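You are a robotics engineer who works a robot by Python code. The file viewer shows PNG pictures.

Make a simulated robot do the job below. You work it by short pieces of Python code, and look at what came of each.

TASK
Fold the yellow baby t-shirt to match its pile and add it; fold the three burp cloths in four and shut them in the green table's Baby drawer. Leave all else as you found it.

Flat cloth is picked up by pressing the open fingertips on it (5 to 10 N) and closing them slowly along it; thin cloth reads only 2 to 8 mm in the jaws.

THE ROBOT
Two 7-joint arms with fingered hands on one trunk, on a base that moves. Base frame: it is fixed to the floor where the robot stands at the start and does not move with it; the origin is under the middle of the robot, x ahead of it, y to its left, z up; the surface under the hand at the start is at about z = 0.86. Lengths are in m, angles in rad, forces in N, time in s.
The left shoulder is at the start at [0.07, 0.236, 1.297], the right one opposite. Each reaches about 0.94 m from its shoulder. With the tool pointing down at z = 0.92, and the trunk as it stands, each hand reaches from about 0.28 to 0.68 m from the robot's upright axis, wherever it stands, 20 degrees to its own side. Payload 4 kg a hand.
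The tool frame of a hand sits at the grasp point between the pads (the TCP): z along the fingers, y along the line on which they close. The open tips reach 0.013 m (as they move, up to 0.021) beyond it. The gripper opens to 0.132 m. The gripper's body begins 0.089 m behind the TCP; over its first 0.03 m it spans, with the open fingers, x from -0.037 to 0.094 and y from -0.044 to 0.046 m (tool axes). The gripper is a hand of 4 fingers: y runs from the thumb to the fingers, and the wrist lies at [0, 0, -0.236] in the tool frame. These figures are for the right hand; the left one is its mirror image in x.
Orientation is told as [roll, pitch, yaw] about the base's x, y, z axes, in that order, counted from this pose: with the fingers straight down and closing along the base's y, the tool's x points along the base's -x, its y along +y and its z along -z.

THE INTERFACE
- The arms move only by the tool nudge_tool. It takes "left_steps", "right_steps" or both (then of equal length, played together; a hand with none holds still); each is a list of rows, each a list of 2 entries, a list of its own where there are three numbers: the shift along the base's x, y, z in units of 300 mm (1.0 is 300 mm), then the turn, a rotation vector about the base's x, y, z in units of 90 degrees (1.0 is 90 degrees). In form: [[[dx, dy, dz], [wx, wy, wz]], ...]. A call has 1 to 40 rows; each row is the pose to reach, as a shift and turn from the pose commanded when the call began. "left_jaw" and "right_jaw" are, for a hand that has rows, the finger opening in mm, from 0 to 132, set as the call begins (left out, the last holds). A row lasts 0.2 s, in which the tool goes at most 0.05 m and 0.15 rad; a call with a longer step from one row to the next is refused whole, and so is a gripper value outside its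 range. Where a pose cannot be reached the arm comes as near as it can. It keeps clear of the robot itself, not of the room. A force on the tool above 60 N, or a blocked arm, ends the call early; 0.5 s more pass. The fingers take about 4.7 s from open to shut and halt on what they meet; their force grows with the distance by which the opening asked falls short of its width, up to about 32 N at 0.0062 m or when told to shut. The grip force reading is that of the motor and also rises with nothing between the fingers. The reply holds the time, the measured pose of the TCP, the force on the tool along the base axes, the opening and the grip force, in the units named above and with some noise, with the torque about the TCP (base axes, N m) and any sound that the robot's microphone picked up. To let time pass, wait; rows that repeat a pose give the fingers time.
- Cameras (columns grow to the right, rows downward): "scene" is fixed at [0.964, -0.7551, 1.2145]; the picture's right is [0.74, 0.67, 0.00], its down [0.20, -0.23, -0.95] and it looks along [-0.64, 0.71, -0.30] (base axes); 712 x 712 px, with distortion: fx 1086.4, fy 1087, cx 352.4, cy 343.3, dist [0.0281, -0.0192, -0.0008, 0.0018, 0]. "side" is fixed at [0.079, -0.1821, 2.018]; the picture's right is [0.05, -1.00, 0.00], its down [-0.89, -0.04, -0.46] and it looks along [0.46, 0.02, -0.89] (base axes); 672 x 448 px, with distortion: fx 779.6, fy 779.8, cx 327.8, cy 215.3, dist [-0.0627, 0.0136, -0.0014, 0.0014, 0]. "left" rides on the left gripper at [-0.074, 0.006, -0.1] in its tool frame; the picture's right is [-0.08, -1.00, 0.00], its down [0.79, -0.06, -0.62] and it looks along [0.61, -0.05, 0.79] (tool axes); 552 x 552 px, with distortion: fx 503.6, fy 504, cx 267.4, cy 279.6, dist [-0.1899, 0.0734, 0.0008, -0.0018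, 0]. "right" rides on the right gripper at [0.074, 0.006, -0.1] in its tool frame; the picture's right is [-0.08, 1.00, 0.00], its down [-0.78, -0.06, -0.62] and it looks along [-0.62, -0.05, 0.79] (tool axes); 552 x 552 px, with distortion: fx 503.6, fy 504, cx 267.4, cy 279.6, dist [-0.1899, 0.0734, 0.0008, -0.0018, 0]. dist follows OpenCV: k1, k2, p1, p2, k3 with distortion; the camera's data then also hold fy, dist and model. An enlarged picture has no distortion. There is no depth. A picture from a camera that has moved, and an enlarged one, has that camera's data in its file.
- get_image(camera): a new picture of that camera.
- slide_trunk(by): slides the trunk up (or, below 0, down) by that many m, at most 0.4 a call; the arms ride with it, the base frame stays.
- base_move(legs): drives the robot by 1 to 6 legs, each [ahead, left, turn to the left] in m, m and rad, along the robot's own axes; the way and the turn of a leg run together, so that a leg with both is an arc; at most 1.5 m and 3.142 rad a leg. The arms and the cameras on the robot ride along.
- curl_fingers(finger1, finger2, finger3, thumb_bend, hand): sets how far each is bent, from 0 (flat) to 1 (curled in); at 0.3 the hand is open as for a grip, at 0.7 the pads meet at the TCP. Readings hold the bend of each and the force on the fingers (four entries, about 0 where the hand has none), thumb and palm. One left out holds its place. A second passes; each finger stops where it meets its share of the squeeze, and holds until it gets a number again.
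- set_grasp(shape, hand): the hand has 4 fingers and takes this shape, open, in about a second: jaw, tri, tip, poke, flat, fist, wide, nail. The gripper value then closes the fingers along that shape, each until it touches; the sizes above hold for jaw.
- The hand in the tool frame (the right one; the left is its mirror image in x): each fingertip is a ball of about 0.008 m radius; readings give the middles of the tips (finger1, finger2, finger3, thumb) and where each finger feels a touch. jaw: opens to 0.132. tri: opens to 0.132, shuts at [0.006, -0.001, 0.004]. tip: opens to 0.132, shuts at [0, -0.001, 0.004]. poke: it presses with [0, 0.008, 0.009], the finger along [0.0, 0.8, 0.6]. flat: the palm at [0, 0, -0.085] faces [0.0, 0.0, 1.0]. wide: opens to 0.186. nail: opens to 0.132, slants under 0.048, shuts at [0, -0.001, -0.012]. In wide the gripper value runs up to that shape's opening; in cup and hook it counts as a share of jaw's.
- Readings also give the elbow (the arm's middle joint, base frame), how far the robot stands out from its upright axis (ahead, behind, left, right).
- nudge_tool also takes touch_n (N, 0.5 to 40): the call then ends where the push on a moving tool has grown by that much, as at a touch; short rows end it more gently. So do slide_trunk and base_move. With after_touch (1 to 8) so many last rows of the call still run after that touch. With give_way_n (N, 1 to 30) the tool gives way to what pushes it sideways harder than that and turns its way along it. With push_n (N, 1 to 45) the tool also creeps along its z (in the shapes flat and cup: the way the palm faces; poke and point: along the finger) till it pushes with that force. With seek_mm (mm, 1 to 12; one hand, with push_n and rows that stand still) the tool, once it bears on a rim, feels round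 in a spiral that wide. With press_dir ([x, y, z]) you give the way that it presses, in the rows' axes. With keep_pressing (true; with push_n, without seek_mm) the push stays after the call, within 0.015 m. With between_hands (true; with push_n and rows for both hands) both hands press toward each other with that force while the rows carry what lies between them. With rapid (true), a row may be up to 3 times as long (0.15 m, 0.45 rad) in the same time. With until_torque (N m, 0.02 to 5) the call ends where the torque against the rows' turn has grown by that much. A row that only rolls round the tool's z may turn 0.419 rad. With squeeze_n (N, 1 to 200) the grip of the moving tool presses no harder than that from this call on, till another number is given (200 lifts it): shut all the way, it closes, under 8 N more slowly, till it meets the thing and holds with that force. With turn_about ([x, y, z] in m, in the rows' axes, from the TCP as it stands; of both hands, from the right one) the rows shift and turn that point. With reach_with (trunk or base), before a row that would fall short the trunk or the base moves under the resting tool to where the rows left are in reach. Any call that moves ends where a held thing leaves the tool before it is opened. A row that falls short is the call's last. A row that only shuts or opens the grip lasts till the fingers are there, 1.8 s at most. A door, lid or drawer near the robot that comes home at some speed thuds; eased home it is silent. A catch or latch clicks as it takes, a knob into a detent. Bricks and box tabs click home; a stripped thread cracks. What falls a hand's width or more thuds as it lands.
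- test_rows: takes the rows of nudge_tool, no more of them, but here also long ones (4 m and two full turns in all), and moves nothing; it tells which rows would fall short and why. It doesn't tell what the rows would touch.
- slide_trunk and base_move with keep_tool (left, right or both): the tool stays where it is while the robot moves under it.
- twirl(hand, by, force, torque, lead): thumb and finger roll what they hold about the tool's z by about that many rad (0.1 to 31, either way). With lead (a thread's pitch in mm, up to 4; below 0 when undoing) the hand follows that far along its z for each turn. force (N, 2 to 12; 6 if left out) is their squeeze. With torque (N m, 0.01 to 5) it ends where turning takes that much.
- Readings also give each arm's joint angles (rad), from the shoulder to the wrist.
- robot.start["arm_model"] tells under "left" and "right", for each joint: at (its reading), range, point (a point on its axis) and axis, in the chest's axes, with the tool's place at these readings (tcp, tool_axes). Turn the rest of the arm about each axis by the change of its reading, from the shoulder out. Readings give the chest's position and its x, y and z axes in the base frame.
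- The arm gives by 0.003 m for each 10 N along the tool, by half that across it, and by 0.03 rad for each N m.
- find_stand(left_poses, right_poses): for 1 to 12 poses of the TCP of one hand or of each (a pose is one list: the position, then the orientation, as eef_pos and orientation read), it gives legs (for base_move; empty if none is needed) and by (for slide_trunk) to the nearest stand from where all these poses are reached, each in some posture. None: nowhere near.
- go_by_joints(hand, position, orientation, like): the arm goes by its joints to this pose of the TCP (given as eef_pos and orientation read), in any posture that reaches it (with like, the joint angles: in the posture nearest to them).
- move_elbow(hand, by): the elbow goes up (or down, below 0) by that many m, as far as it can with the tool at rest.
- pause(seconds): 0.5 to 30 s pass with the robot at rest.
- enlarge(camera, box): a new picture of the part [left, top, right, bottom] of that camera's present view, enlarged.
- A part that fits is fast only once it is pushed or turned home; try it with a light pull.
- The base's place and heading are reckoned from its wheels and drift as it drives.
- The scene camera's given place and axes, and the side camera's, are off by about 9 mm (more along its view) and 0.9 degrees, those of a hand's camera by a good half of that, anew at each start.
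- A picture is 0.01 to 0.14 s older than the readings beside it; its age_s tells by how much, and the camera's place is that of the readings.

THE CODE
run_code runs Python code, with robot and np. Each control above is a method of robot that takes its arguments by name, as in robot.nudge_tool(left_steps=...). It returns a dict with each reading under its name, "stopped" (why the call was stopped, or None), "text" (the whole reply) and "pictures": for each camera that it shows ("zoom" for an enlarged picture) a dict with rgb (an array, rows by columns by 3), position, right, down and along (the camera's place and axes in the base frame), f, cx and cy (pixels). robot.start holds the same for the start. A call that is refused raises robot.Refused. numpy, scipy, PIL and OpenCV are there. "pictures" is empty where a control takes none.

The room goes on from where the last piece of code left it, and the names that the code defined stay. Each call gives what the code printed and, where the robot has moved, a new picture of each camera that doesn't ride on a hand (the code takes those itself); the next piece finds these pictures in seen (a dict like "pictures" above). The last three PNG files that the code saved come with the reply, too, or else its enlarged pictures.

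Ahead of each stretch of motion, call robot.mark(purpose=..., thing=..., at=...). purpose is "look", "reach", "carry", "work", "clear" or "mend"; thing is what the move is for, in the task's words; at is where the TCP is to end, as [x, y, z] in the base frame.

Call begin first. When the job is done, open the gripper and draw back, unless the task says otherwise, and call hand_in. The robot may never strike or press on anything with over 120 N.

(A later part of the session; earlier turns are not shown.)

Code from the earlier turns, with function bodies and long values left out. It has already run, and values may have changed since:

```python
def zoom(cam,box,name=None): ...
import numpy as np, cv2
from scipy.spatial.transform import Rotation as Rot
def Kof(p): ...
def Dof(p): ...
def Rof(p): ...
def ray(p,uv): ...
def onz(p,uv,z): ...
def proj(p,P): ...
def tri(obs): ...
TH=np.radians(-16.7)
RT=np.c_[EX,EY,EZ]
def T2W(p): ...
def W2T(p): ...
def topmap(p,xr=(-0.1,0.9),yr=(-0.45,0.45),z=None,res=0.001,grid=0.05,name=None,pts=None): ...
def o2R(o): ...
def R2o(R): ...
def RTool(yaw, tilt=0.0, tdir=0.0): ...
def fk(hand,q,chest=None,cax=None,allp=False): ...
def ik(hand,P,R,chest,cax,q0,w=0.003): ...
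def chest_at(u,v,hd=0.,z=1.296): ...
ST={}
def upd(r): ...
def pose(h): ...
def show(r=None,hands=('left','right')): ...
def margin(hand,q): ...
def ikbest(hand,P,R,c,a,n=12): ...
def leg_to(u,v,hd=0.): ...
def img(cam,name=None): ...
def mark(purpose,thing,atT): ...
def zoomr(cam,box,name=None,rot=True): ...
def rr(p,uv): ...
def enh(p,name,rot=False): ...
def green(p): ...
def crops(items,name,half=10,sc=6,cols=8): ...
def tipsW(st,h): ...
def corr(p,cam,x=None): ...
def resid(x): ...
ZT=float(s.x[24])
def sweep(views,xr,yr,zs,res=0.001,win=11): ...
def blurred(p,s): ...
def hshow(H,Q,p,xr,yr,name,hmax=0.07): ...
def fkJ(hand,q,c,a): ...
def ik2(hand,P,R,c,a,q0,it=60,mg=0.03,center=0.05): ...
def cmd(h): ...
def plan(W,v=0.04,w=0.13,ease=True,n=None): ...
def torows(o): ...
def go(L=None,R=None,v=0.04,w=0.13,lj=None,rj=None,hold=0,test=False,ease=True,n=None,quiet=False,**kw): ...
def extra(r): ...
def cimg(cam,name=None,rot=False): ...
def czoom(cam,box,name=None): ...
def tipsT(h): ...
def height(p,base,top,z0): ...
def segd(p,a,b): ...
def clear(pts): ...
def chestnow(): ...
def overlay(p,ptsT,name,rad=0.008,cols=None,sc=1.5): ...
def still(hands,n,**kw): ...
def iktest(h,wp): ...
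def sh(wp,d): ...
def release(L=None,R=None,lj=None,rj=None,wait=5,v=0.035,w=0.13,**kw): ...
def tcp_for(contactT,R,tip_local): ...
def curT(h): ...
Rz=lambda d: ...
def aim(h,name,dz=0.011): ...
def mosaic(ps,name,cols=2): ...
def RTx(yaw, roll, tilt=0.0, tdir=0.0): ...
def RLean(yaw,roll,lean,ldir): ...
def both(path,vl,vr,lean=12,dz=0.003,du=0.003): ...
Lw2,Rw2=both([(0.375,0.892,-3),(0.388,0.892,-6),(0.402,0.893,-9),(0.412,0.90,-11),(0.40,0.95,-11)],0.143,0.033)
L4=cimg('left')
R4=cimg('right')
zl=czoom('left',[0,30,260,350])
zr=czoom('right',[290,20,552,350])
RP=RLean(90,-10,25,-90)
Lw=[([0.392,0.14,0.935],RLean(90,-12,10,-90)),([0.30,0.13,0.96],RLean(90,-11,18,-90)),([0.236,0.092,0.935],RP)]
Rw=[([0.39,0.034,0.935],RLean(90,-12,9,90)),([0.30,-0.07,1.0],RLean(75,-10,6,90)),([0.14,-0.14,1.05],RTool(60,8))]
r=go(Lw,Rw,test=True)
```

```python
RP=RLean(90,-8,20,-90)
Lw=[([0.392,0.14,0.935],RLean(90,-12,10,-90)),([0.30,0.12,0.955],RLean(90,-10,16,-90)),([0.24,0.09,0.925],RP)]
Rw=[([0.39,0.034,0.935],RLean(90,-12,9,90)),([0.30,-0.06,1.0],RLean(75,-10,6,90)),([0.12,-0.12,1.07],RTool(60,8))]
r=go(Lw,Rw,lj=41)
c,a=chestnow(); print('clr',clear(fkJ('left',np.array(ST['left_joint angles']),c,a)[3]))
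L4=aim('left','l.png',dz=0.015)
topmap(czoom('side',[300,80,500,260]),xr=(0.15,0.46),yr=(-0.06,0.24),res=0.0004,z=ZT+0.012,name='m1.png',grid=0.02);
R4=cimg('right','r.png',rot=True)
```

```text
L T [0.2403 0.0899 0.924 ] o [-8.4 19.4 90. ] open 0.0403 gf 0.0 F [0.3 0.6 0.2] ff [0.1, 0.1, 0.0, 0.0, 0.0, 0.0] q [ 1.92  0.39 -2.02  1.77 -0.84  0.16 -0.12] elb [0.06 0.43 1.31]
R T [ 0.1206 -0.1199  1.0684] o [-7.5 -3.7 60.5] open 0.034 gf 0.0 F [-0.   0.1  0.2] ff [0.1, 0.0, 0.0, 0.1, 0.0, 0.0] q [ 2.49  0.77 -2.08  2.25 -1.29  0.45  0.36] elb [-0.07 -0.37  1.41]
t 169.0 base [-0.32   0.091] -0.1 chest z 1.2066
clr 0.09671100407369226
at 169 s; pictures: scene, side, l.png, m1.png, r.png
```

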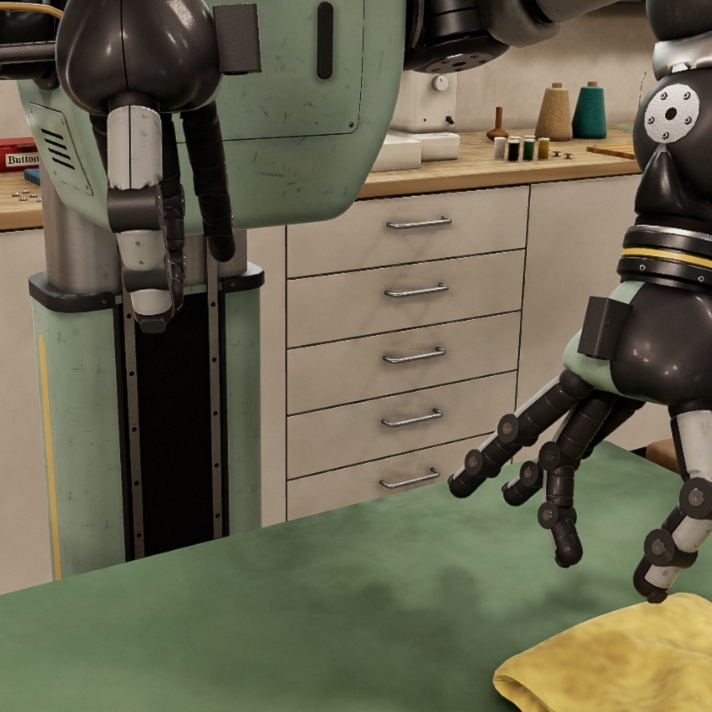

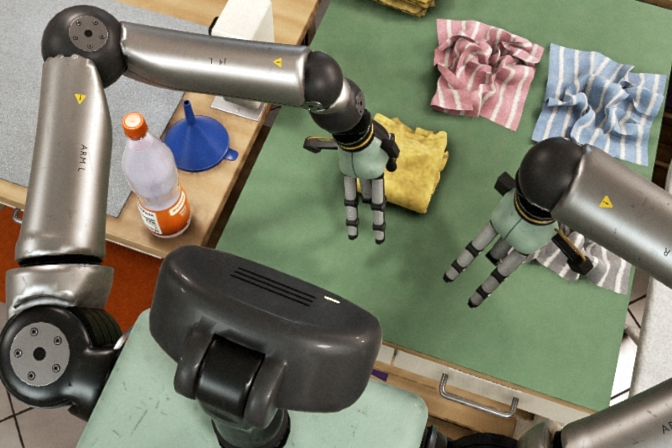

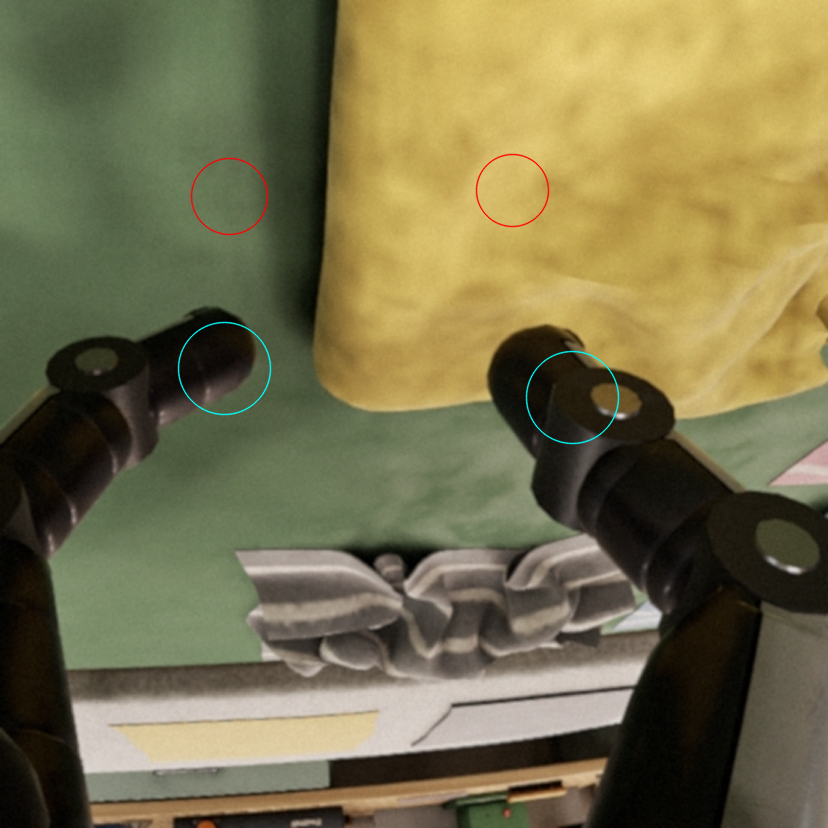

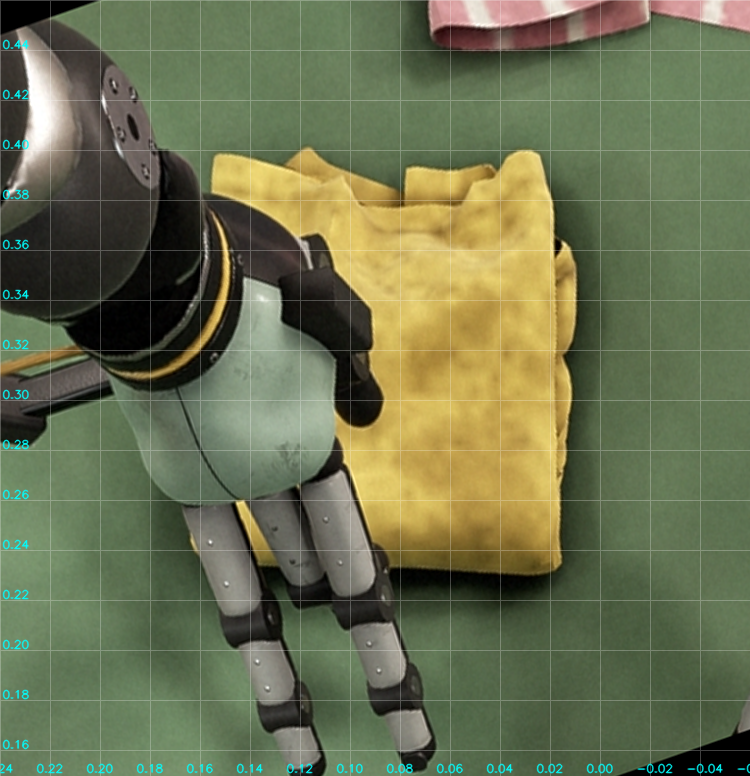

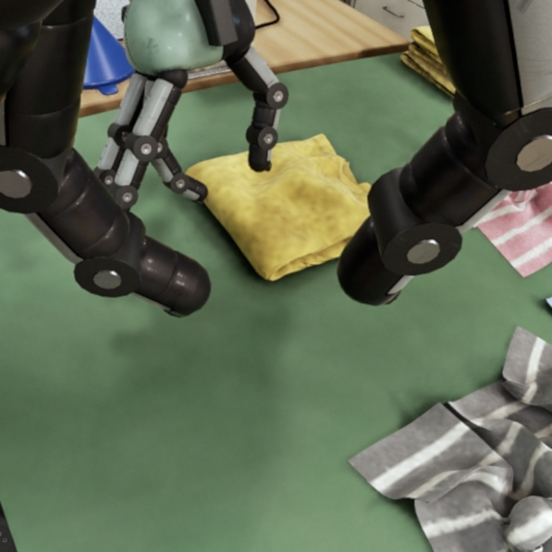

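```python
def Rax(dirdeg,ang):
    a=np.radians(dirdeg)+TH; return Rot.from_rotvec(np.array([np.cos(a),np.sin(a),0])*np.radians(ang)).as_matrix()
RH=Rz(87)@RP
def Rlay(lean): return Rax(-3,-lean)@RH
print(RT.T@Rlay(38)[:,2], RT.T@Rlay(0)[:,2])
lay=[([0.50,0.13,1.10],Rlay(8)),([0.722,0.125,1.095],Rlay(8)),([0.725,0.18,1.05],Rlay(18)),([0.729,0.245,1.0],Rlay(30)),([0.732,0.285,0.937],Rlay(40)),([0.734,0.33,0.94],Rlay(30))]
for (bu,bv,hd) in ((-0.285,0.17,-60),(-0.28,0.2,-65),(-0.28,0.12,-60)):
  for cz in (1.207,1.28):
    c,a=chest_at(bu,bv,hd,cz); qq=np.array([1.9,1.2,-2.0,1.5,-0.9,0.2,1.2]); print(bu,bv,hd,cz)
    for p,R in lay:
        qq,e,eo,pts=ik2('left',T2W(p),R,c,a,qq,it=100); print('  ',p,'err',round(e,4),round(eo,3),np.round(qq,2),'elb',np.round(W2T(pts[3]),2),'clr',round(clear(pts),3))
r=robot.find_stand(left_poses=[[*map(float,T2W(p)),*map(float,R2o(R))] for p,R in lay[1:]]); print(r['text'])
```

```text
[ 0.31398375 -0.48032331 -0.81896503] [ 0.34551122  0.12125662 -0.9305476 ]
-0.285 0.17 -60 1.207
   [0.5, 0.13, 1.1] err 0.0924 0.068 [ 2.62  1.23 -2.54  1.33 -1.44  0.01  1.  ] elb [0.28 0.31 1.31] clr 0.125
   [0.722, 0.125, 1.095] err 0.0358 0.123 [ 1.98  0.81 -2.54  0.13 -1.27  0.6   0.43] elb [0.28 0.14 1.28] clr 0.166
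   [0.725, 0.18, 1.05] err 0.027 0.079 [ 1.94  0.96 -2.54  0.13 -1.14  0.78  0.45] elb [0.3  0.19 1.26] clr 0.153
   [0.729, 0.245, 1.0] err 0.011 0.042 [ 1.72  1.15 -2.54  0.06 -0.76  1.11  0.7 ] elb [0.3  0.25 1.21] clr 0.125
   [0.732, 0.285, 0.937] err 0.019 0.017 [ 1.39  1.35 -2.37  0.2   0.11  1.18  1.4 ] elb [0.29 0.32 1.17] clr 0.048
   [0.734, 0.33, 0.94] err 0.0192 0.018 [ 1.4   1.33 -2.54  0.1   0.07  1.2   1.35] elb [0.29 0.31 1.16] clr 0.057
-0.285 0.17 -60 1.28
   [0.5, 0.13, 1.1] err 0.062 0.02 [ 2.58  1.34 -2.54  1.46 -1.44 -0.09  1.06] elb [0.28 0.33 1.35] clr 0.161
   [0.722, 0.125, 1.095] err 0.0216 0.071 [ 1.9   0.88 -2.54  0.26 -1.13  0.59  0.58] elb [0.29 0.16 1.33] clr 0.198
   [0.725, 0.18, 1.05] err 0.0148 0.032 [ 1.84  1.04 -2.54  0.27 -0.95  0.77  0.62] elb [0.3  0.21 1.31] clr 0.183
   [0.729, 0.245, 1.0] err 0.0017 0.004 [ 1.42  1.2  -2.54  0.1  -0.06  1.15  1.33] elb [0.3  0.27 1.23] clr 0.14
   [0.732, 0.285, 0.937] err 0.0421 0.049 [ 0.82  1.26 -1.77  0.06  0.01  1.16  1.25] elb [0.28 0.31 1.18] clr 0.05
   [0.734, 0.33, 0.94] err 0.0488 0.059 [ 0.84  1.29 -1.95  0.06  0.    1.12  1.25] elb [0.28 0.32 1.19] clr 0.058
-0.28 0.2 -65 1.207
   [0.5, 0.13, 1.1] err 0.1176 0.07 [ 2.6   1.25 -2.54  1.24 -1.44 -0.01  0.98] elb [0.29 0.3  1.3 ] clr 0.123
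   [0.722, 0.125, 1.095] err 0.0292 0.112 [ 2.2   0.98 -2.54  0.4  -1.28  0.37  0.51] elb [0.29 0.19 1.31] clr 0.151
   [0.725, 0.18, 1.05] err 0.0211 0.068 [ 2.18  1.12 -2.54  0.35 -1.19  0.52  0.45] elb [0.3  0.23 1.28] clr 0.138
   [0.729, 0.245, 1.0] err 0.0087 0.033 [ 1.79  1.22 -2.54  0.06 -0.88  1.07  0.59] elb [0.31 0.25 1.21] clr 0.121
   [0.732, 0.285, 0.937] err 0.0092 0.008 [ 1.31  1.4  -2.22  0.16 -0.11  1.2   1.21] elb [0.3  0.32 1.17] clr 0.056
   [0.734, 0.33, 0.94] err 0.0094 0.01 [ 1.46  1.4  -2.54  0.14 -0.11  1.19  1.19] elb [0.3  0.32 1.17] clr 0.066
-0.28 0.2 -65 1.28
   [0.5, 0.13, 1.1] err 0.0865 0.021 [ 2.56  1.37 -2.54  1.39 -1.44 -0.12  1.06] elb [0.3  0.32 1.34] clr 0.159
   [0.722, 0.125, 1.095] err 0.0188 0.063 [ 1.89  0.93 -2.54  0.19 -1.18  0.6   0.54] elb [0.3  0.15 1.33] clr 0.19
   [0.725, 0.18, 1.05] err 0.0211 0.034 [ 1.68  1.03 -2.54  0.06 -0.98  0.93  0.6 ] elb [0.31 0.19 1.28] clr 0.177
   [0.729, 0.245, 1.0] err 0.0001 0.0 [ 1.55  1.27 -2.45  0.16 -0.5   1.07  0.92] elb [0.31 0.27 1.25] clr 0.148
   [0.732, 0.285, 0.937] err 0.0245 0.028 [ 0.77  1.44 -1.72  0.33  0.01  1.03  1.25] elb [0.29 0.34 1.22] clr 0.077
   [0.734, 0.33, 0.94] err 0.0324 0.043 [ 0.9   1.46 -2.02  0.31  0.03  1.    1.28] elb [0.29 0.35 1.23] clr 0.084
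-0.28 0.12 -60 1.207
   [0.5, 0.13, 1.1] err 0.126 0.05 [ 2.6   1.26 -2.54  1.21 -1.44  0.01  0.86] elb [0.28 0.27 1.3 ] clr 0.161
   [0.722, 0.125, 1.095] err 0.0265 0.102 [ 2.21  0.98 -2.54  0.41 -1.28  0.39  0.43] elb [0.29 0.16 1.31] clr 0.197
   [0.725, 0.18, 1.05] err 0.0242 0.077 [ 2.18  1.12 -2.54  0.36 -1.18  0.55  0.38] elb [0.3  0.2  1.28] clr 0.181
   [0.729, 0.245, 1.0] err 0.0145 0.055 [ 1.74  1.22 -2.54  0.06 -0.77  1.13  0.62] elb [0.3  0.22 1.2 ] clr 0.154
   [0.732, 0.285, 0.937] err 0.0395 0.077 [ 1.15  1.46 -2.07  0.27  0.06  1.18  1.31] elb [0.28 0.31 1.17] clr 0.036
   [0.734, 0.33, 0.94] err 0.026 0.027 [ 1.41  1.4  -2.54  0.14  0.06  1.21  1.28] elb [0.29 0.29 1.17] clr 0.063
-0.28 0.12 -60 1.28
   [0.5, 0.13, 1.1] err 0.0949 0.02 [ 2.58  1.4  -2.54  1.37 -1.44 -0.12  0.94] elb [0.28 0.3  1.33] clr 0.184
   [0.722, 0.125, 1.095] err 0.018 0.057 [ 1.88  0.92 -2.54  0.17 -1.17  0.64  0.46] elb [0.3  0.12 1.32] clr 0.233
   [0.725, 0.18, 1.05] err 0.0129 0.027 [ 1.7   1.04 -2.54  0.06 -0.96  0.94  0.53] elb [0.31 0.16 1.28] clr 0.218
   [0.729, 0.245, 1.0] err 0.0038 0.01 [ 1.42  1.28 -2.54  0.14 -0.02  1.16  1.3 ] elb [0.3  0.25 1.24] clr 0.147
   [0.732, 0.285, 0.937] err 0.0412 0.043 [ 0.75  1.41 -1.69  0.26  0.01  1.1   1.2 ] elb [0.28 0.3  1.21] clr 0.069
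   [0.734, 0.33, 0.94] err 0.0546 0.071 [ 0.75  1.44 -1.84  0.26  0.02  1.06  1.21] elb [0.28 0.31 1.22] clr 0.073
legs: None
by: None
at 169 s; pictures: scene, side
```

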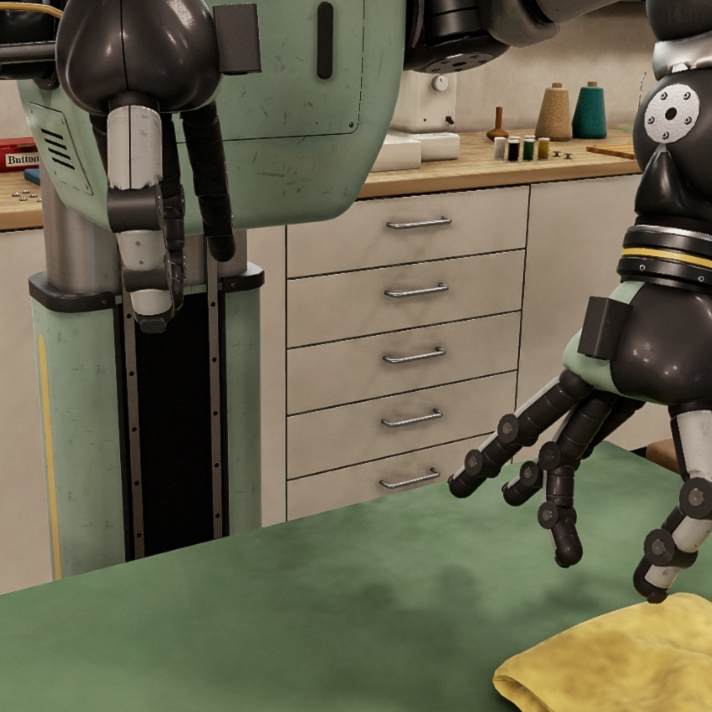

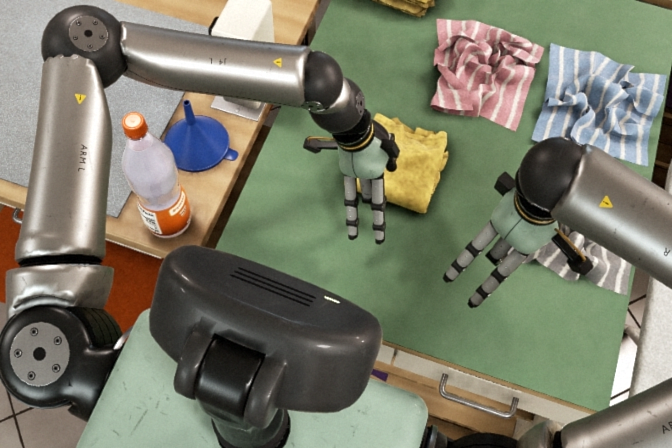

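```python
def laypath(T,lean=32):
    RH=Rz(87)@RLean(90,-8,T,-90); f=lambda l:Rax(-3,-l)@RH
    return [([0.722,0.125,1.095],f(8)),([0.725,0.18,1.05],f(16)),([0.729,0.245,1.0],f(26)),([0.732,0.285,0.937],f(lean)),([0.734,0.33,0.94],f(lean-10))]
res=[]
for T in (35,42,50):
  for hd in (-25,-40,-55):
    for bv in (0.03,0.10,0.17):
      for cz in (1.207,1.29):
        c,a=chest_at(-0.285,bv,hd,cz); qq=np.array([1.7,0.7,-2.0,0.9,-0.8,0.2,1.0]); E=[];M=[];Cc=[];Q4=[]
        for p,R in laypath(T):
            qq,e,eo,pts=ik2('left',T2W(p),R,c,a,qq,it=50); E.append(e+0.2*eo); M.append(np.delete(margin('left',qq),3).min()); Cc.append(clear(pts)); Q4.append(qq[3])
        if max(E)<0.002: res.append((T,hd,bv,cz,round(min(M),2),round(min(Q4),2),round(min(Cc),3)))
for x in res: print(x)
```

```text
(35, -55, 0.1, 1.207, np.float64(0.28), np.float64(0.38), np.float64(0.086))
(35, -55, 0.1, 1.29, np.float64(0.33), np.float64(0.42), np.float64(0.08))
(35, -55, 0.17, 1.207, np.float64(0.3), np.float64(0.49), np.float64(0.057))
(35, -55, 0.17, 1.29, np.float64(0.33), np.float64(0.62), np.float64(0.092))
(42, -40, 0.03, 1.207, np.float64(0.34), np.float64(0.38), np.float64(0.064))
(42, -40, 0.1, 1.207, np.float64(0.34), np.float64(0.63), np.float64(0.056))
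(42, -40, 0.1, 1.29, np.float64(0.36), np.float64(0.49), np.float64(0.067))
(42, -40, 0.17, 1.207, np.float64(0.25), np.float64(0.3), np.float64(0.021))
(42, -40, 0.17, 1.29, np.float64(0.35), np.float64(0.52), np.float64(0.071))
(42, -55, 0.03, 1.207, np.float64(0.3), np.float64(0.45), np.float64(0.072))
(42, -55, 0.03, 1.29, np.float64(0.33), np.float64(0.32), np.float64(0.049))
(42, -55, 0.1, 1.207, np.float64(0.33), np.float64(0.72), np.float64(0.065))
(42, -55, 0.1, 1.29, np.float64(0.33), np.float64(0.69), np.float64(0.069))
(42, -55, 0.17, 1.207, np.float64(0.33), np.float64(0.84), np.float64(0.034))
(42, -55, 0.17, 1.29, np.float64(0.33), np.float64(0.83), np.float64(0.075))
(50, -25, 0.03, 1.207, np.float64(0.28), np.float64(0.27), np.float64(0.035))
(50, -25, 0.1, 1.207, np.float64(0.16), np.float64(0.27), np.float64(0.03))
(50, -40, 0.03, 1.207, np.float64(0.33), np.float64(0.74), np.float64(0.04))
(50, -40, 0.03, 1.29, np.float64(0.35), np.float64(0.55), np.float64(0.039))
(50, -40, 0.1, 1.207, np.float64(0.34), np.float64(0.88), np.float64(0.04))
(50, -40, 0.1, 1.29, np.float64(0.35), np.float64(0.74), np.float64(0.043))
(50, -40, 0.17, 1.207, np.float64(0.36), np.float64(0.76), np.float64(0.017))
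(50, -40, 0.17, 1.29, np.float64(0.36), np.float64(0.82), np.float64(0.047))
(50, -55, 0.03, 1.207, np.float64(0.28), np.float64(0.71), np.float64(0.038))
(50, -55, 0.03, 1.29, np.float64(0.32), np.float64(0.64), np.float64(0.035))
(50, -55, 0.1, 1.207, np.float64(0.31), np.float64(0.95), np.float64(0.034))
(50, -55, 0.1, 1.29, np.float64(0.33), np.float64(0.87), np.float64(0.044))
(50, -55, 0.17, 1.207, np.float64(0.33), np.float64(1.07), np.float64(0.012))
(50, -55, 0.17, 1.29, np.float64(0.33), np.float64(0.99), np.float64(0.049))
at 169 s; pictures: none, as the robot has not moved
```

```python
mark("reach","yellow baby t-shirt",[0.24,0.089,0.88])
r=upd(robot.slide_trunk(by=0.07,keep_tool='left')); show(r)
RP=RLean(90,-7,34,-90)
iktest('left',[([0.24,0.089,0.90],RP),([0.24,0.089,0.878],RP)])
r=go([([0.24,0.089,0.903],RP)],w=0.08)
def clrnow():
    c,a=chestnow(); return round(clear(fkJ('left',np.array(ST['left_joint angles']),c,a)[3]),3)
print(clrnow()); print(tipsT('left'))
L4=aim('left','l.png',dz=0.015)
```

```text
L T [0.2405 0.0902 0.9234] o [-8.4 19.3 90. ] open 0.0403 gf 0.0 F [ 0.   0.6 -0.1] ff [0.0, 0.0, 0.0, 0.1, 0.0, 0.0] q [ 1.8   0.36 -2.09  1.72 -0.75  0.07 -0.18] elb [0.08 0.43 1.34]
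R T [ 0.1205 -0.1193  1.1376] o [-7.4 -3.7 60.5] open 0.034 gf 0.1 F [0.2 0.2 0.1] ff [0.1, 0.1, 0.0, 0.0, 0.0, 0.1] q [ 2.49  0.77 -2.08  2.25 -1.28  0.45  0.36] elb [-0.07 -0.37  1.48]
t 170.8 base [-0.32   0.091] -0.1 chest z 1.2766
l [0.24  0.089 0.9  ] err 0.0 0.0 [ 1.65  0.52 -2.08  1.7  -0.5   0.12 -0.33] mg 0.48 elb [0.06 0.48 1.29] clr 0.047
l [0.24  0.089 0.878] err 0.0 0.0 [ 1.61  0.51 -2.1   1.67 -0.47  0.11 -0.36] mg 0.47 elb [0.07 0.47 1.27] clr 0.034
L T [0.2398 0.0889 0.904 ] o [-7.2 34.5 90. ] open 0.0403 gf 0.0 F [0.3 0.4 0.1] ff [0.1, 0.1, 0.0, 0.0, 0.1, 0.1] q [ 1.66  0.54 -2.07  1.73 -0.5   0.1  -0.33] elb [0.06 0.48 1.29]
t 172.2 base [-0.32   0.091] -0.1 chest z 1.2767
0.047
[[0.13620721 0.1067922  0.89033082]
 [0.21152597 0.08411906 0.89692274]
 [0.13539894 0.07014733 0.91734324]
 [0.27002069 0.08859407 0.90417   ]]
at 172 s; pictures: scene, side, l.png
```

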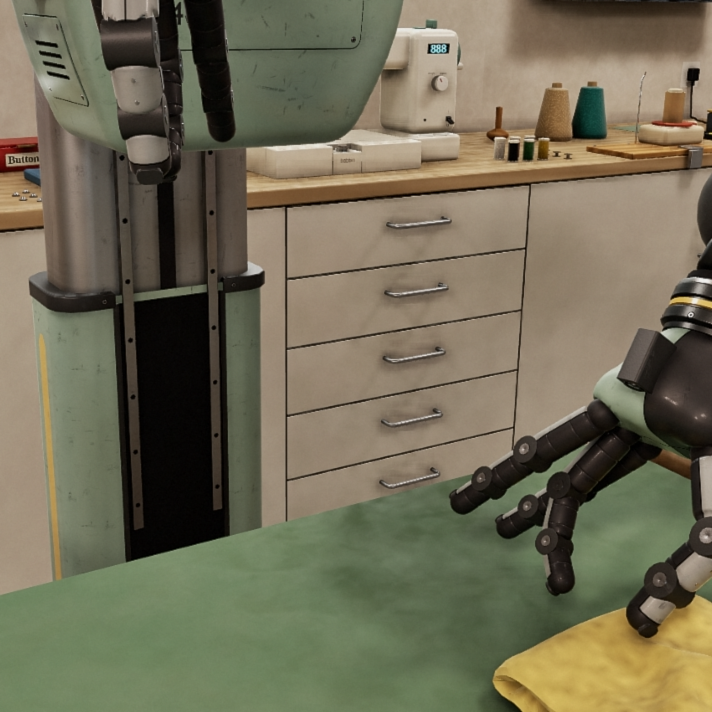

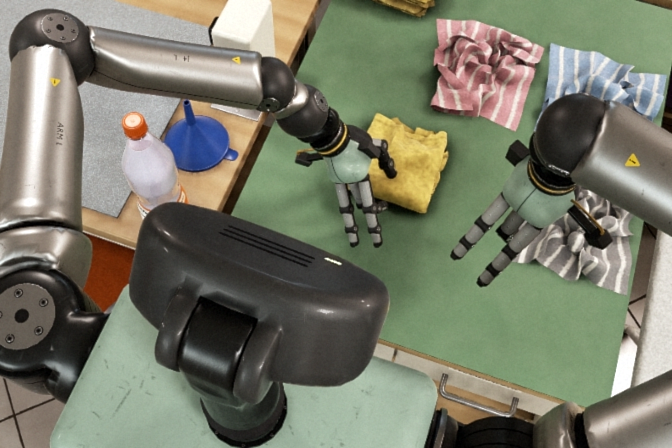

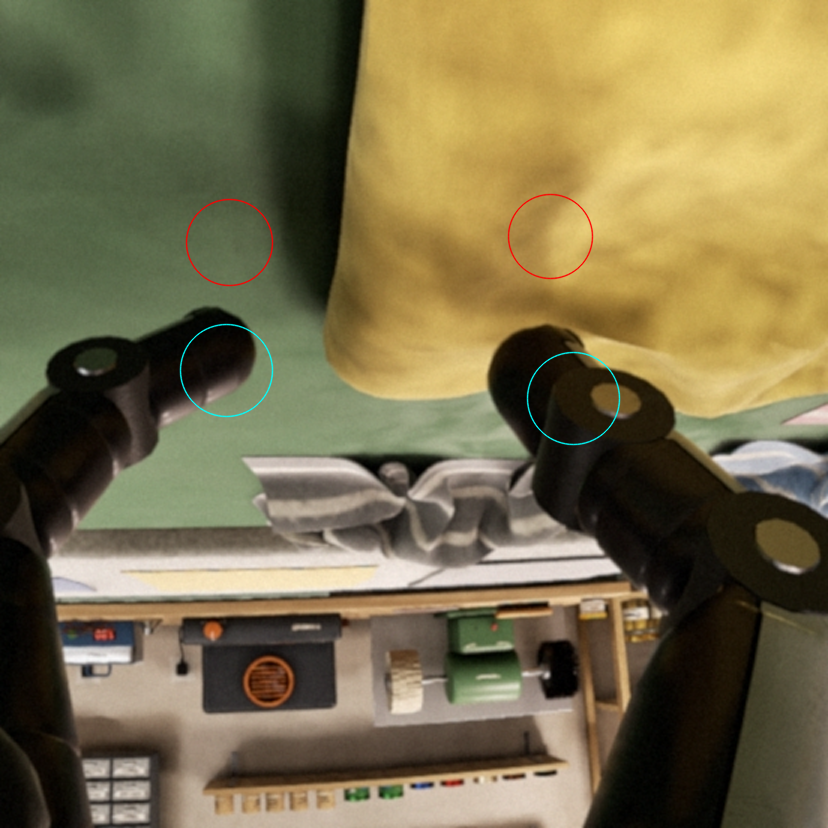

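```python
r=go([([0.241,0.091,0.882],RP)],v=0.015,quiet=True)
r=still(['left'],4,push_n=7,press_dir=[0,0,-1],squeeze_n=12)
print(tipsT('left'),ST['left_bend']); L3=cimg('left')
r=upd(robot.curl_fingers(hand='left',finger1=0.0,finger3=0.0,finger2=0.8,thumb_bend=0.8)); show(r,['left']); print(ST['left_bend'])
r=upd(robot.pause(seconds=1.5)); show(r,['left']); print(ST['left_bend'],ST['left_fingertips'])
L4=cimg('left'); mosaic([L3,L4],'h.png')
zr=zoomr('right',[280,300,440,460],'z1.png')
```

```text
L T [0.2417 0.0904 0.8781] o [-6.7 34.1 90.2] open 0.0409 gf 0.1 F [ 1.1 -0.4  5.3] ff [2.6, 0.0, 0.0, 0.0, 0.0, 0.1] q [ 1.61  0.52 -2.08  1.68 -0.48  0.11 -0.36] elb [0.06 0.48 1.27]
t 174.5 base [-0.32   0.091] -0.1 chest z 1.2767
left joints allow a turn about the tool's z of: [2.793, -3.84]
[[0.13692329 0.10966941 0.8659648 ]
 [0.21341327 0.08572114 0.8712006 ]
 [0.13742507 0.07168652 0.89208967]
 [0.27196518 0.09008427 0.87804288]] [0.0, 0.57, 0.0, 0.58]
L T [0.2418 0.0909 0.8761] o [-6.8 34.  90.1] open 0.1053 gf 0.2 F [1.  0.4 2.5] ff [0.3, 0.0, 0.0, 0.0, 0.0, 0.0] q [ 1.6   0.52 -2.08  1.67 -0.48  0.1  -0.37] elb [0.06 0.48 1.27]
t 175.8 base [-0.32   0.091] -0.1 chest z 1.2766
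[0.0, 0.69, 0.0, 0.68]
L T [0.2408 0.091  0.8764] o [-6.3 33.9 90.3] open 0.0954 gf 1.6 F [0.6 0.4 3.6] ff [2.5, 0.0, 0.0, 0.0, 0.1, 0.1] q [ 1.6   0.52 -2.08  1.67 -0.49  0.11 -0.36] elb [0.06 0.47 1.27]
t 177.3 base [-0.32   0.091] -0.1 chest z 1.2767
[0.0, 0.66, 0.0, 0.73] [[-0.024, 0.1049, -0.0146], [-0.0005, 0.0184, 0.0011], [0.023, 0.1035, -0.0135], [-0.0005, -0.0019, -0.0012]]
at 177 s; pictures: scene, side, h.png, z1.png
```

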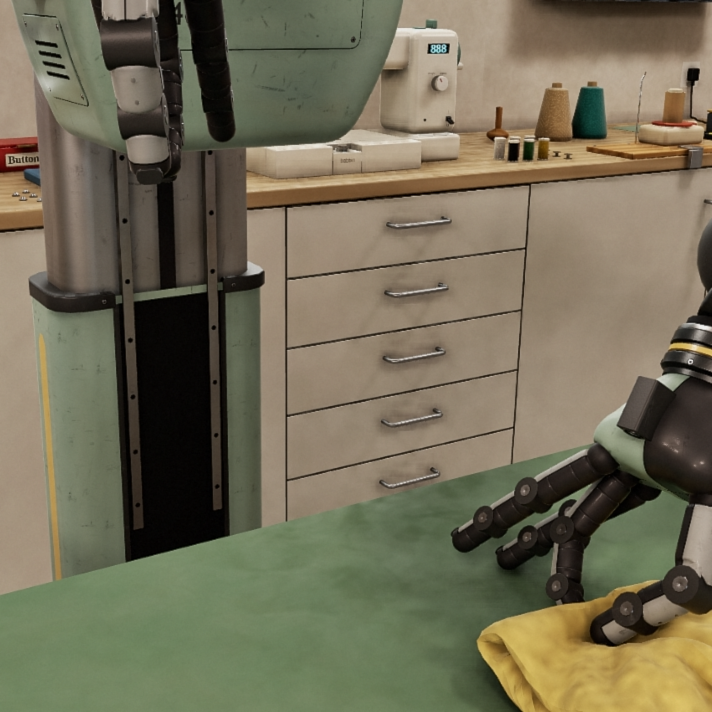

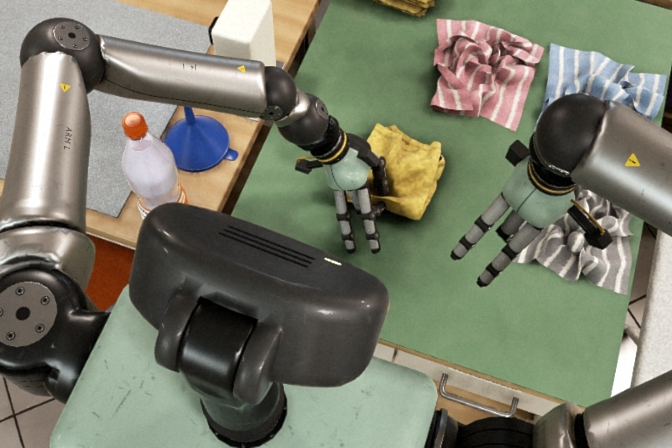

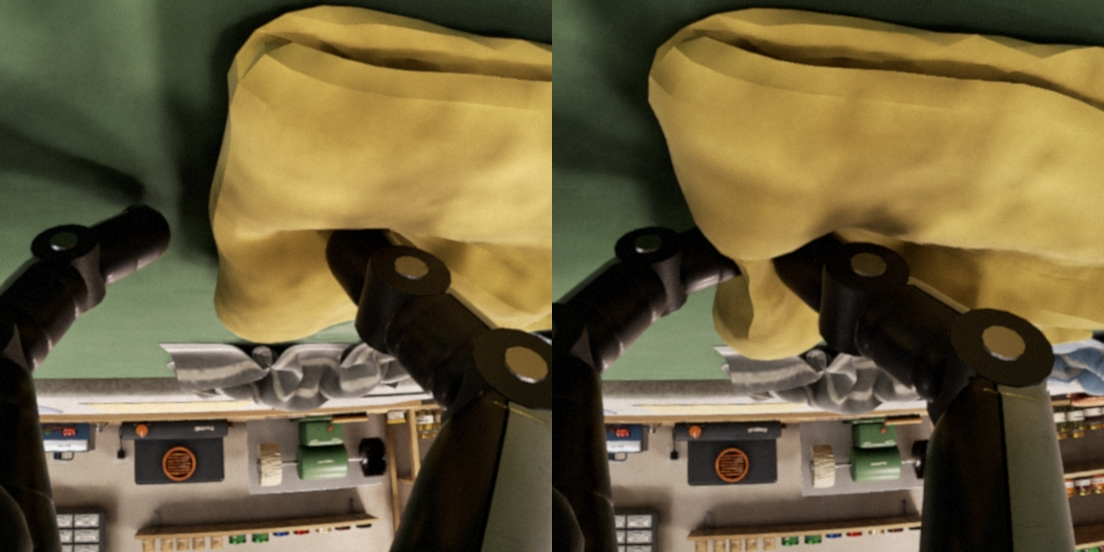

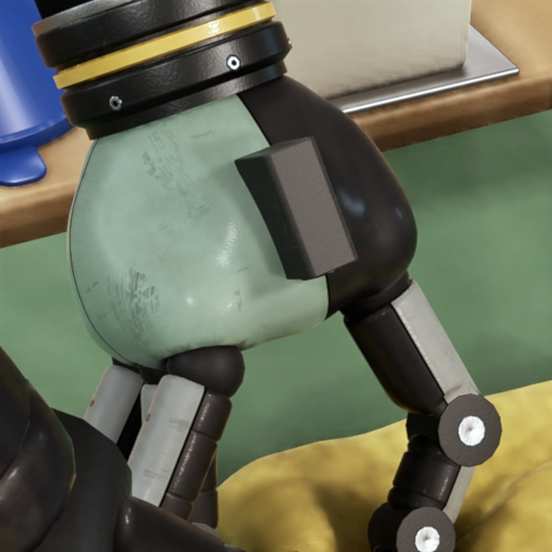

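```python
mark("carry","yellow baby t-shirt",[0.36,0.095,1.07])
Lw=[([0.25,0.091,0.92],RP),([0.30,0.092,1.0],RLean(90,-3,34,-90)),([0.36,0.095,1.07],RLean(90,0,34,-90))]
r=go(Lw,v=0.018); extra(r); print(ST['left_bend'],ST['left_fingertips'],clrnow())
L4=cimg('left'); R4=cimg('right'); mosaic([L4,R4['rgb'][::-1,::-1]],'h.png')
zs=czoom('side',[330,0,500,170],'z1.png')
```

```text
L T [0.3613 0.0952 1.0702] o [-0.6 34.2 89.9] open 0.0921 gf 0.2 F [ 0.3  0.2 -0.1] ff [0.0, 0.0, 0.0, 0.0, 0.1, 0.0] q [ 1.88  0.3  -2.04  1.14 -0.74  0.76 -0.41] elb [0.08 0.4  1.37]
t 180.7 base [-0.32   0.091] -0.1 chest z 1.2771
left joints allow a turn about the tool's z of: [2.967, -3.84]
[0.0, 0.65, 0.0, 0.74] [[-0.0228, 0.1024, -0.0128], [0.0006, 0.0191, 0.001], [0.023, 0.1035, -0.0135], [-0.0005, -0.0006, -0.0019]] 0.165
at 181 s; pictures: scene, side, h.png, z1.png
```

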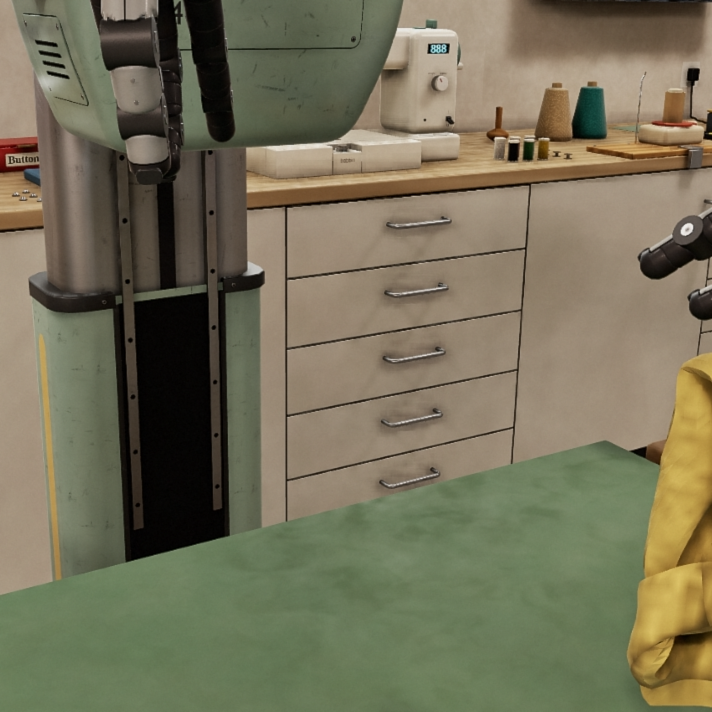

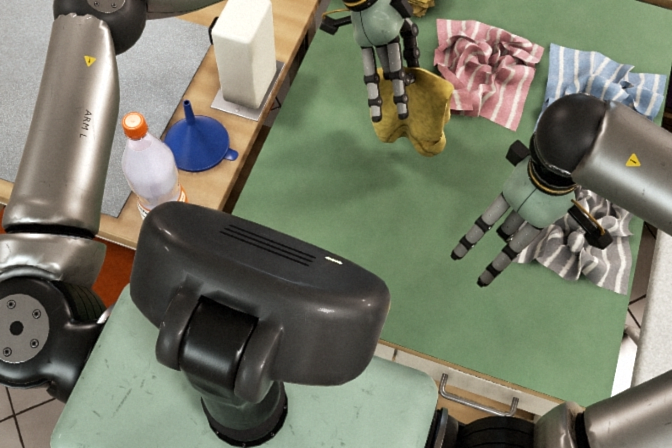

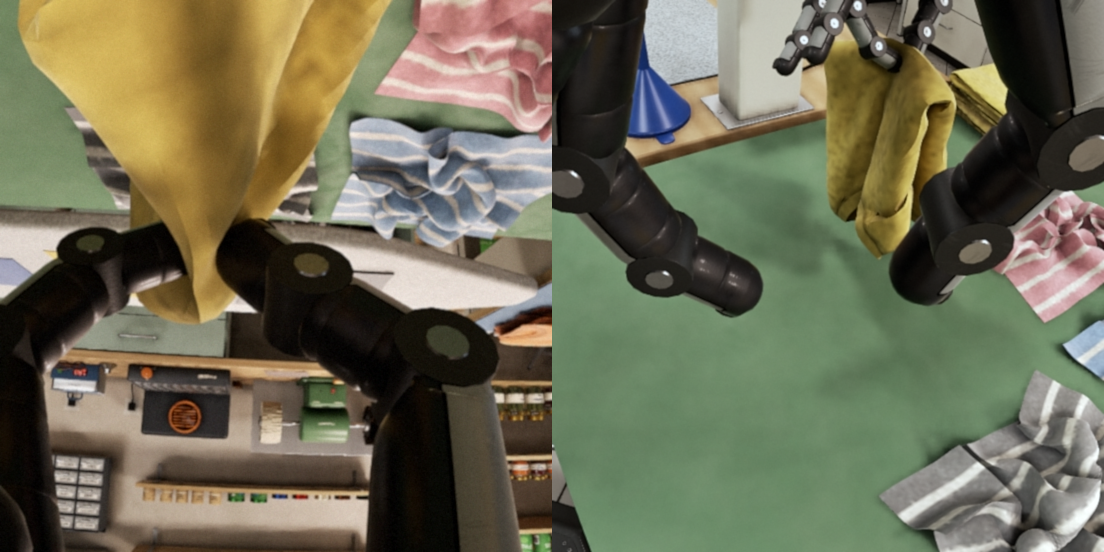

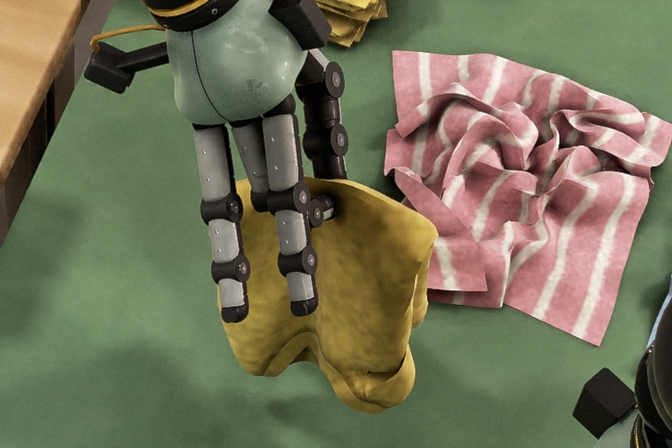

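```python
zr=zoomr('right',[130,270,310,552],'z1.png')
S=cimg('side')
zs=czoom('side',[360,50,470,170],'z2.png')
zc=czoom('scene',[560,330,712,712],'z3.png')
```

```text
at 182 s; pictures: z1.png, z2.png, z3.png
```

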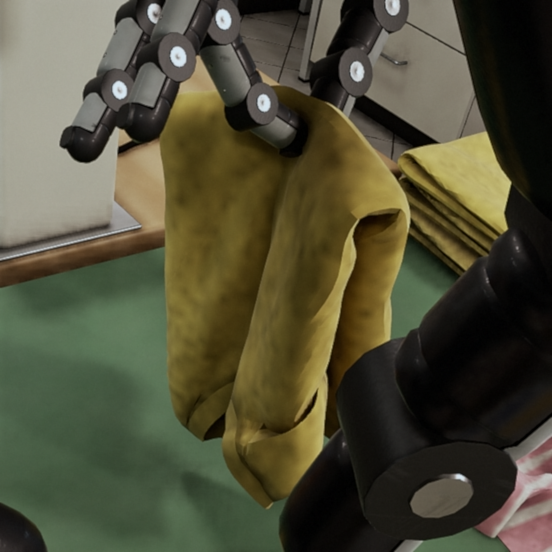

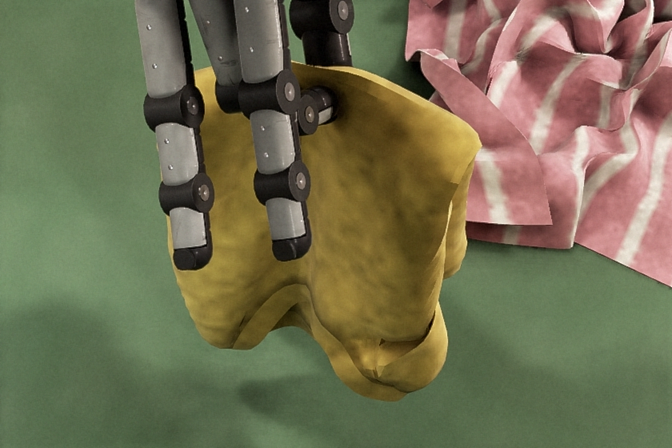

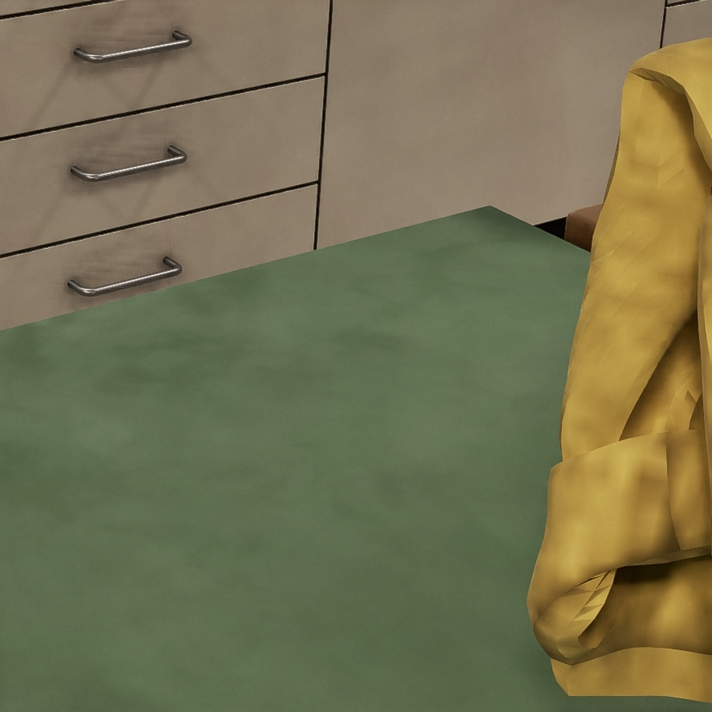

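```python
zrc=corr(zr,'right')
for a,b,n in (([268,506],(392,400),'right neck tip'),([404,208],(480,146),'fold right end'),([203,441],(228,349),'left neck tip'),([240,383],(300,300),'neckline low')):
    X,res=tri([(zrc,rr(zrc,a)),(zs,b)]); print(n,np.round(W2T(X),4),np.round(res,4))
RH=Rz(87)@RP
def Rlay(l): return Rax(-3,-l)@RH
pre=([0.53,0.125,1.115],Rz(75)@RLean(90,0,34,-90))
iktest('left',[([0.45,0.11,1.10],Rz(35)@RLean(90,0,34,-90)),([0.49,0.125,1.115],Rlay(7))])
qq=np.array(ST['left_joint angles'])
c,a=chestnow()
for p,R in [([0.45,0.11,1.10],Rz(35)@RLean(90,0,34,-90)),([0.49,0.125,1.115],Rlay(7))]: qq,e,eo,pts=ik2('left',T2W(p),R,c,a,qq)
for s in np.linspace(0,1,6):
    c,a=chest_at(-0.32+0.035*s,0.09+0.06*s,-55*s,1.277)
    qq,e,eo,pts=ik2('left',T2W([0.49,0.125,1.115]),Rlay(7),c,a,qq); print(round(s,1),round(e,4),round(eo,3),np.round(qq,2),np.round(W2T(pts[3]),2),round(clear(pts),3))
for p,R in [([0.6,0.125,1.115],Rlay(7))]+laypath(34):
    qq,e,eo,pts=ik2('left',T2W(p),R,c,a,qq); print(p,round(e,4),round(eo,3),np.round(qq,2),np.round(W2T(pts[3]),2),round(clear(pts),3))
```

```text
right neck tip [0.3188 0.0362 0.904 ] [0.0002 0.0002]
fold right end [0.3405 0.027  1.0682] [0.0016 0.0016]
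left neck tip [0.3415 0.1183 0.8717] [0.0007 0.0007]
neckline low [0.3311 0.0869 0.942 ] [0. 0.]
l [0.45 0.11 1.1 ] err 0.0 0.0 [ 1.86  0.23 -1.94  0.97 -0.83  0.47  0.02] mg 0.63 elb [0.08 0.38 1.36] clr 0.164
l [0.49  0.125 1.115] err 0.0 0.0 [ 1.85 -0.02 -1.87  0.75 -1.14 -0.    0.83] mg 0.33 elb [0.09 0.29 1.36] clr 0.189
0.0 0.0 0.0 [ 1.84 -0.03 -1.88  0.71 -1.14  0.01  0.82] [0.08 0.29 1.36] 0.191
0.2 0.0 0.0 [ 1.93  0.31 -1.95  1.13 -1.15 -0.07  1.05] [0.13 0.34 1.39] 0.18
0.4 0.0 0.0 [ 2.08  0.58 -2.12  1.42 -1.15 -0.09  1.22] [0.16 0.36 1.41] 0.178
0.6 0.0 0.0 [ 2.24  0.83 -2.27  1.63 -1.2  -0.14  1.31] [0.19 0.38 1.42] 0.171
0.8 0.0 0.0 [ 2.41  1.13 -2.34  1.79 -1.36 -0.25  1.33] [0.22 0.39 1.39] 0.154
1.0 0.0446 0.02 [ 2.65  1.37 -2.54  1.78 -1.44 -0.35  1.27] [0.26 0.37 1.34] 0.146
[0.6, 0.125, 1.115] 0.0 0.0 [ 2.42  1.35 -2.29  1.43 -1.37 -0.33  0.96] [0.27 0.36 1.34] 0.149
[0.722, 0.125, 1.095] 0.0 0.0 [ 2.01  1.03 -2.24  0.67 -1.07  0.03  0.66] [0.29 0.24 1.34] 0.184
[0.725, 0.18, 1.05] 0.0 0.0 [ 2.    1.24 -2.2   0.79 -0.94  0.07  0.64] [0.28 0.31 1.32] 0.156
[0.729, 0.245, 1.0] 0.0 0.0 [ 1.88  1.39 -2.19  0.74 -0.73  0.29  0.64] [0.27 0.35 1.29] 0.129
[0.732, 0.285, 0.937] 0.0 0.0 [ 1.5   1.38 -2.19  0.6  -0.3   0.57  0.93] [0.27 0.35 1.25] 0.093
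[0.734, 0.33, 0.94] 0.0 0.0 [ 1.56  1.37 -2.24  0.55 -0.45  0.51  0.74] [0.28 0.35 1.26] 0.107
at 182 s; pictures: none, as the robot has not moved
```

```python
def sim(hold,hd=-55,bu=-0.285,bv=0.15,verbose=False):
    qq=np.array(ST['left_joint angles']); c,a=chestnow(); E=[];M=[];Q=[]
    for p,R in [([0.45,0.13,1.10],Rz(35)@RLean(90,0,36,-90)),hold]: qq,e,eo,pts=ik2('left',T2W(p),R,c,a,qq)
    for s in np.linspace(0,1,6):
        c,a=chest_at(-0.32+(bu+0.32)*s,0.09+(bv-0.09)*s,hd*s,1.277)
        qq,e,eo,pts=ik2('left',T2W(hold[0]),hold[1],c,a,qq); E.append(e+0.2*eo); M.append(np.delete(margin('left',qq),3).min()); Q.append(qq[3])
    return round(max(E),4),round(min(M),2),round(min(Q),2)
for u,v,z,ex,l in ((0.53,0.2,1.11,0,7),(0.55,0.19,1.11,10,10),(0.56,0.17,1.10,12,15),(0.54,0.17,1.10,8,20),(0.56,0.2,1.10,14,12)):
    print(u,v,z,ex,l,sim(([u,v,z],Rax(90,-ex)@Rlay(l))),sim(([u,v,z],Rax(90,-ex)@Rlay(l)),hd=-52,bv=0.14), np.round(RT.T@(Rax(90,-ex)@Rlay(l))[:,2],2))
```

```text
0.53 0.2 1.11 0 7 (np.float64(0.0), np.float64(0.1), np.float64(0.47)) (np.float64(0.041), np.float64(0.03), np.float64(0.47)) [ 0.56 -0.01 -0.83]
0.55 0.19 1.11 10 10 (np.float64(0.0), np.float64(0.09), np.float64(0.77)) (np.float64(0.0), np.float64(0.08), np.float64(0.77)) [ 0.69 -0.05 -0.72]
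0.56 0.17 1.1 12 15 (np.float64(0.0), np.float64(0.24), np.float64(0.75)) (np.float64(0.0), np.float64(0.25), np.float64(0.75)) [ 0.71 -0.12 -0.69]
0.54 0.17 1.1 8 20 (np.float64(0.0), np.float64(0.24), np.float64(0.83)) (np.float64(0.0), np.float64(0.24), np.float64(0.83)) [ 0.65 -0.2  -0.73]
0.56 0.2 1.1 14 12 (np.float64(0.0), np.float64(0.25), np.float64(0.85)) (np.float64(0.0), np.float64(0.26), np.float64(0.85)) [ 0.74 -0.08 -0.67]
at 182 s; pictures: none, as the robot has not moved
```

```python
hold=([0.565,0.17,1.10],Rax(90,-11)@Rlay(14))
Lw=[([0.45,0.125,1.10],Rz(35)@RLean(90,0,37,-90)),hold]
go(Lw,test=True,v=0.025,w=0.09)
mark("carry","yellow baby t-shirt",[0.732,0.285,0.937])
r=go(Lw,v=0.025,w=0.09); extra(r); print(ST['left_bend'],clrnow())
L4=cimg('left','l.png'); R4=cimg('right','r.png',rot=True)
```

```text
20 rows: every row is in reach
left fingertips at the last pose, as now bent (base frame): [[0.994, -0.36, 1.108], [1.044, -0.288, 1.102], [1.027, -0.365, 1.14], [1.049, -0.268, 1.101]]
L T [0.5644 0.1701 1.1004] o [  11.    43.7 -173.3] open 0.0941 gf 0.1 F [ 0.3  0.2 -0.1] ff [0.0, 0.1, 0.1, 0.0, 0.0, 0.0] q [ 1.73  0.13 -1.79  0.74 -0.85 -0.11  0.68] elb [0.09 0.34 1.33]
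t 187.1 base [-0.32   0.091] -0.1 chest z 1.2771
left joints allow a turn about the tool's z of: [4.189, -5.061]
[0.0, 0.65, 0.0, 0.75] 0.14
at 187 s; pictures: scene, side, l.png, r.png
```

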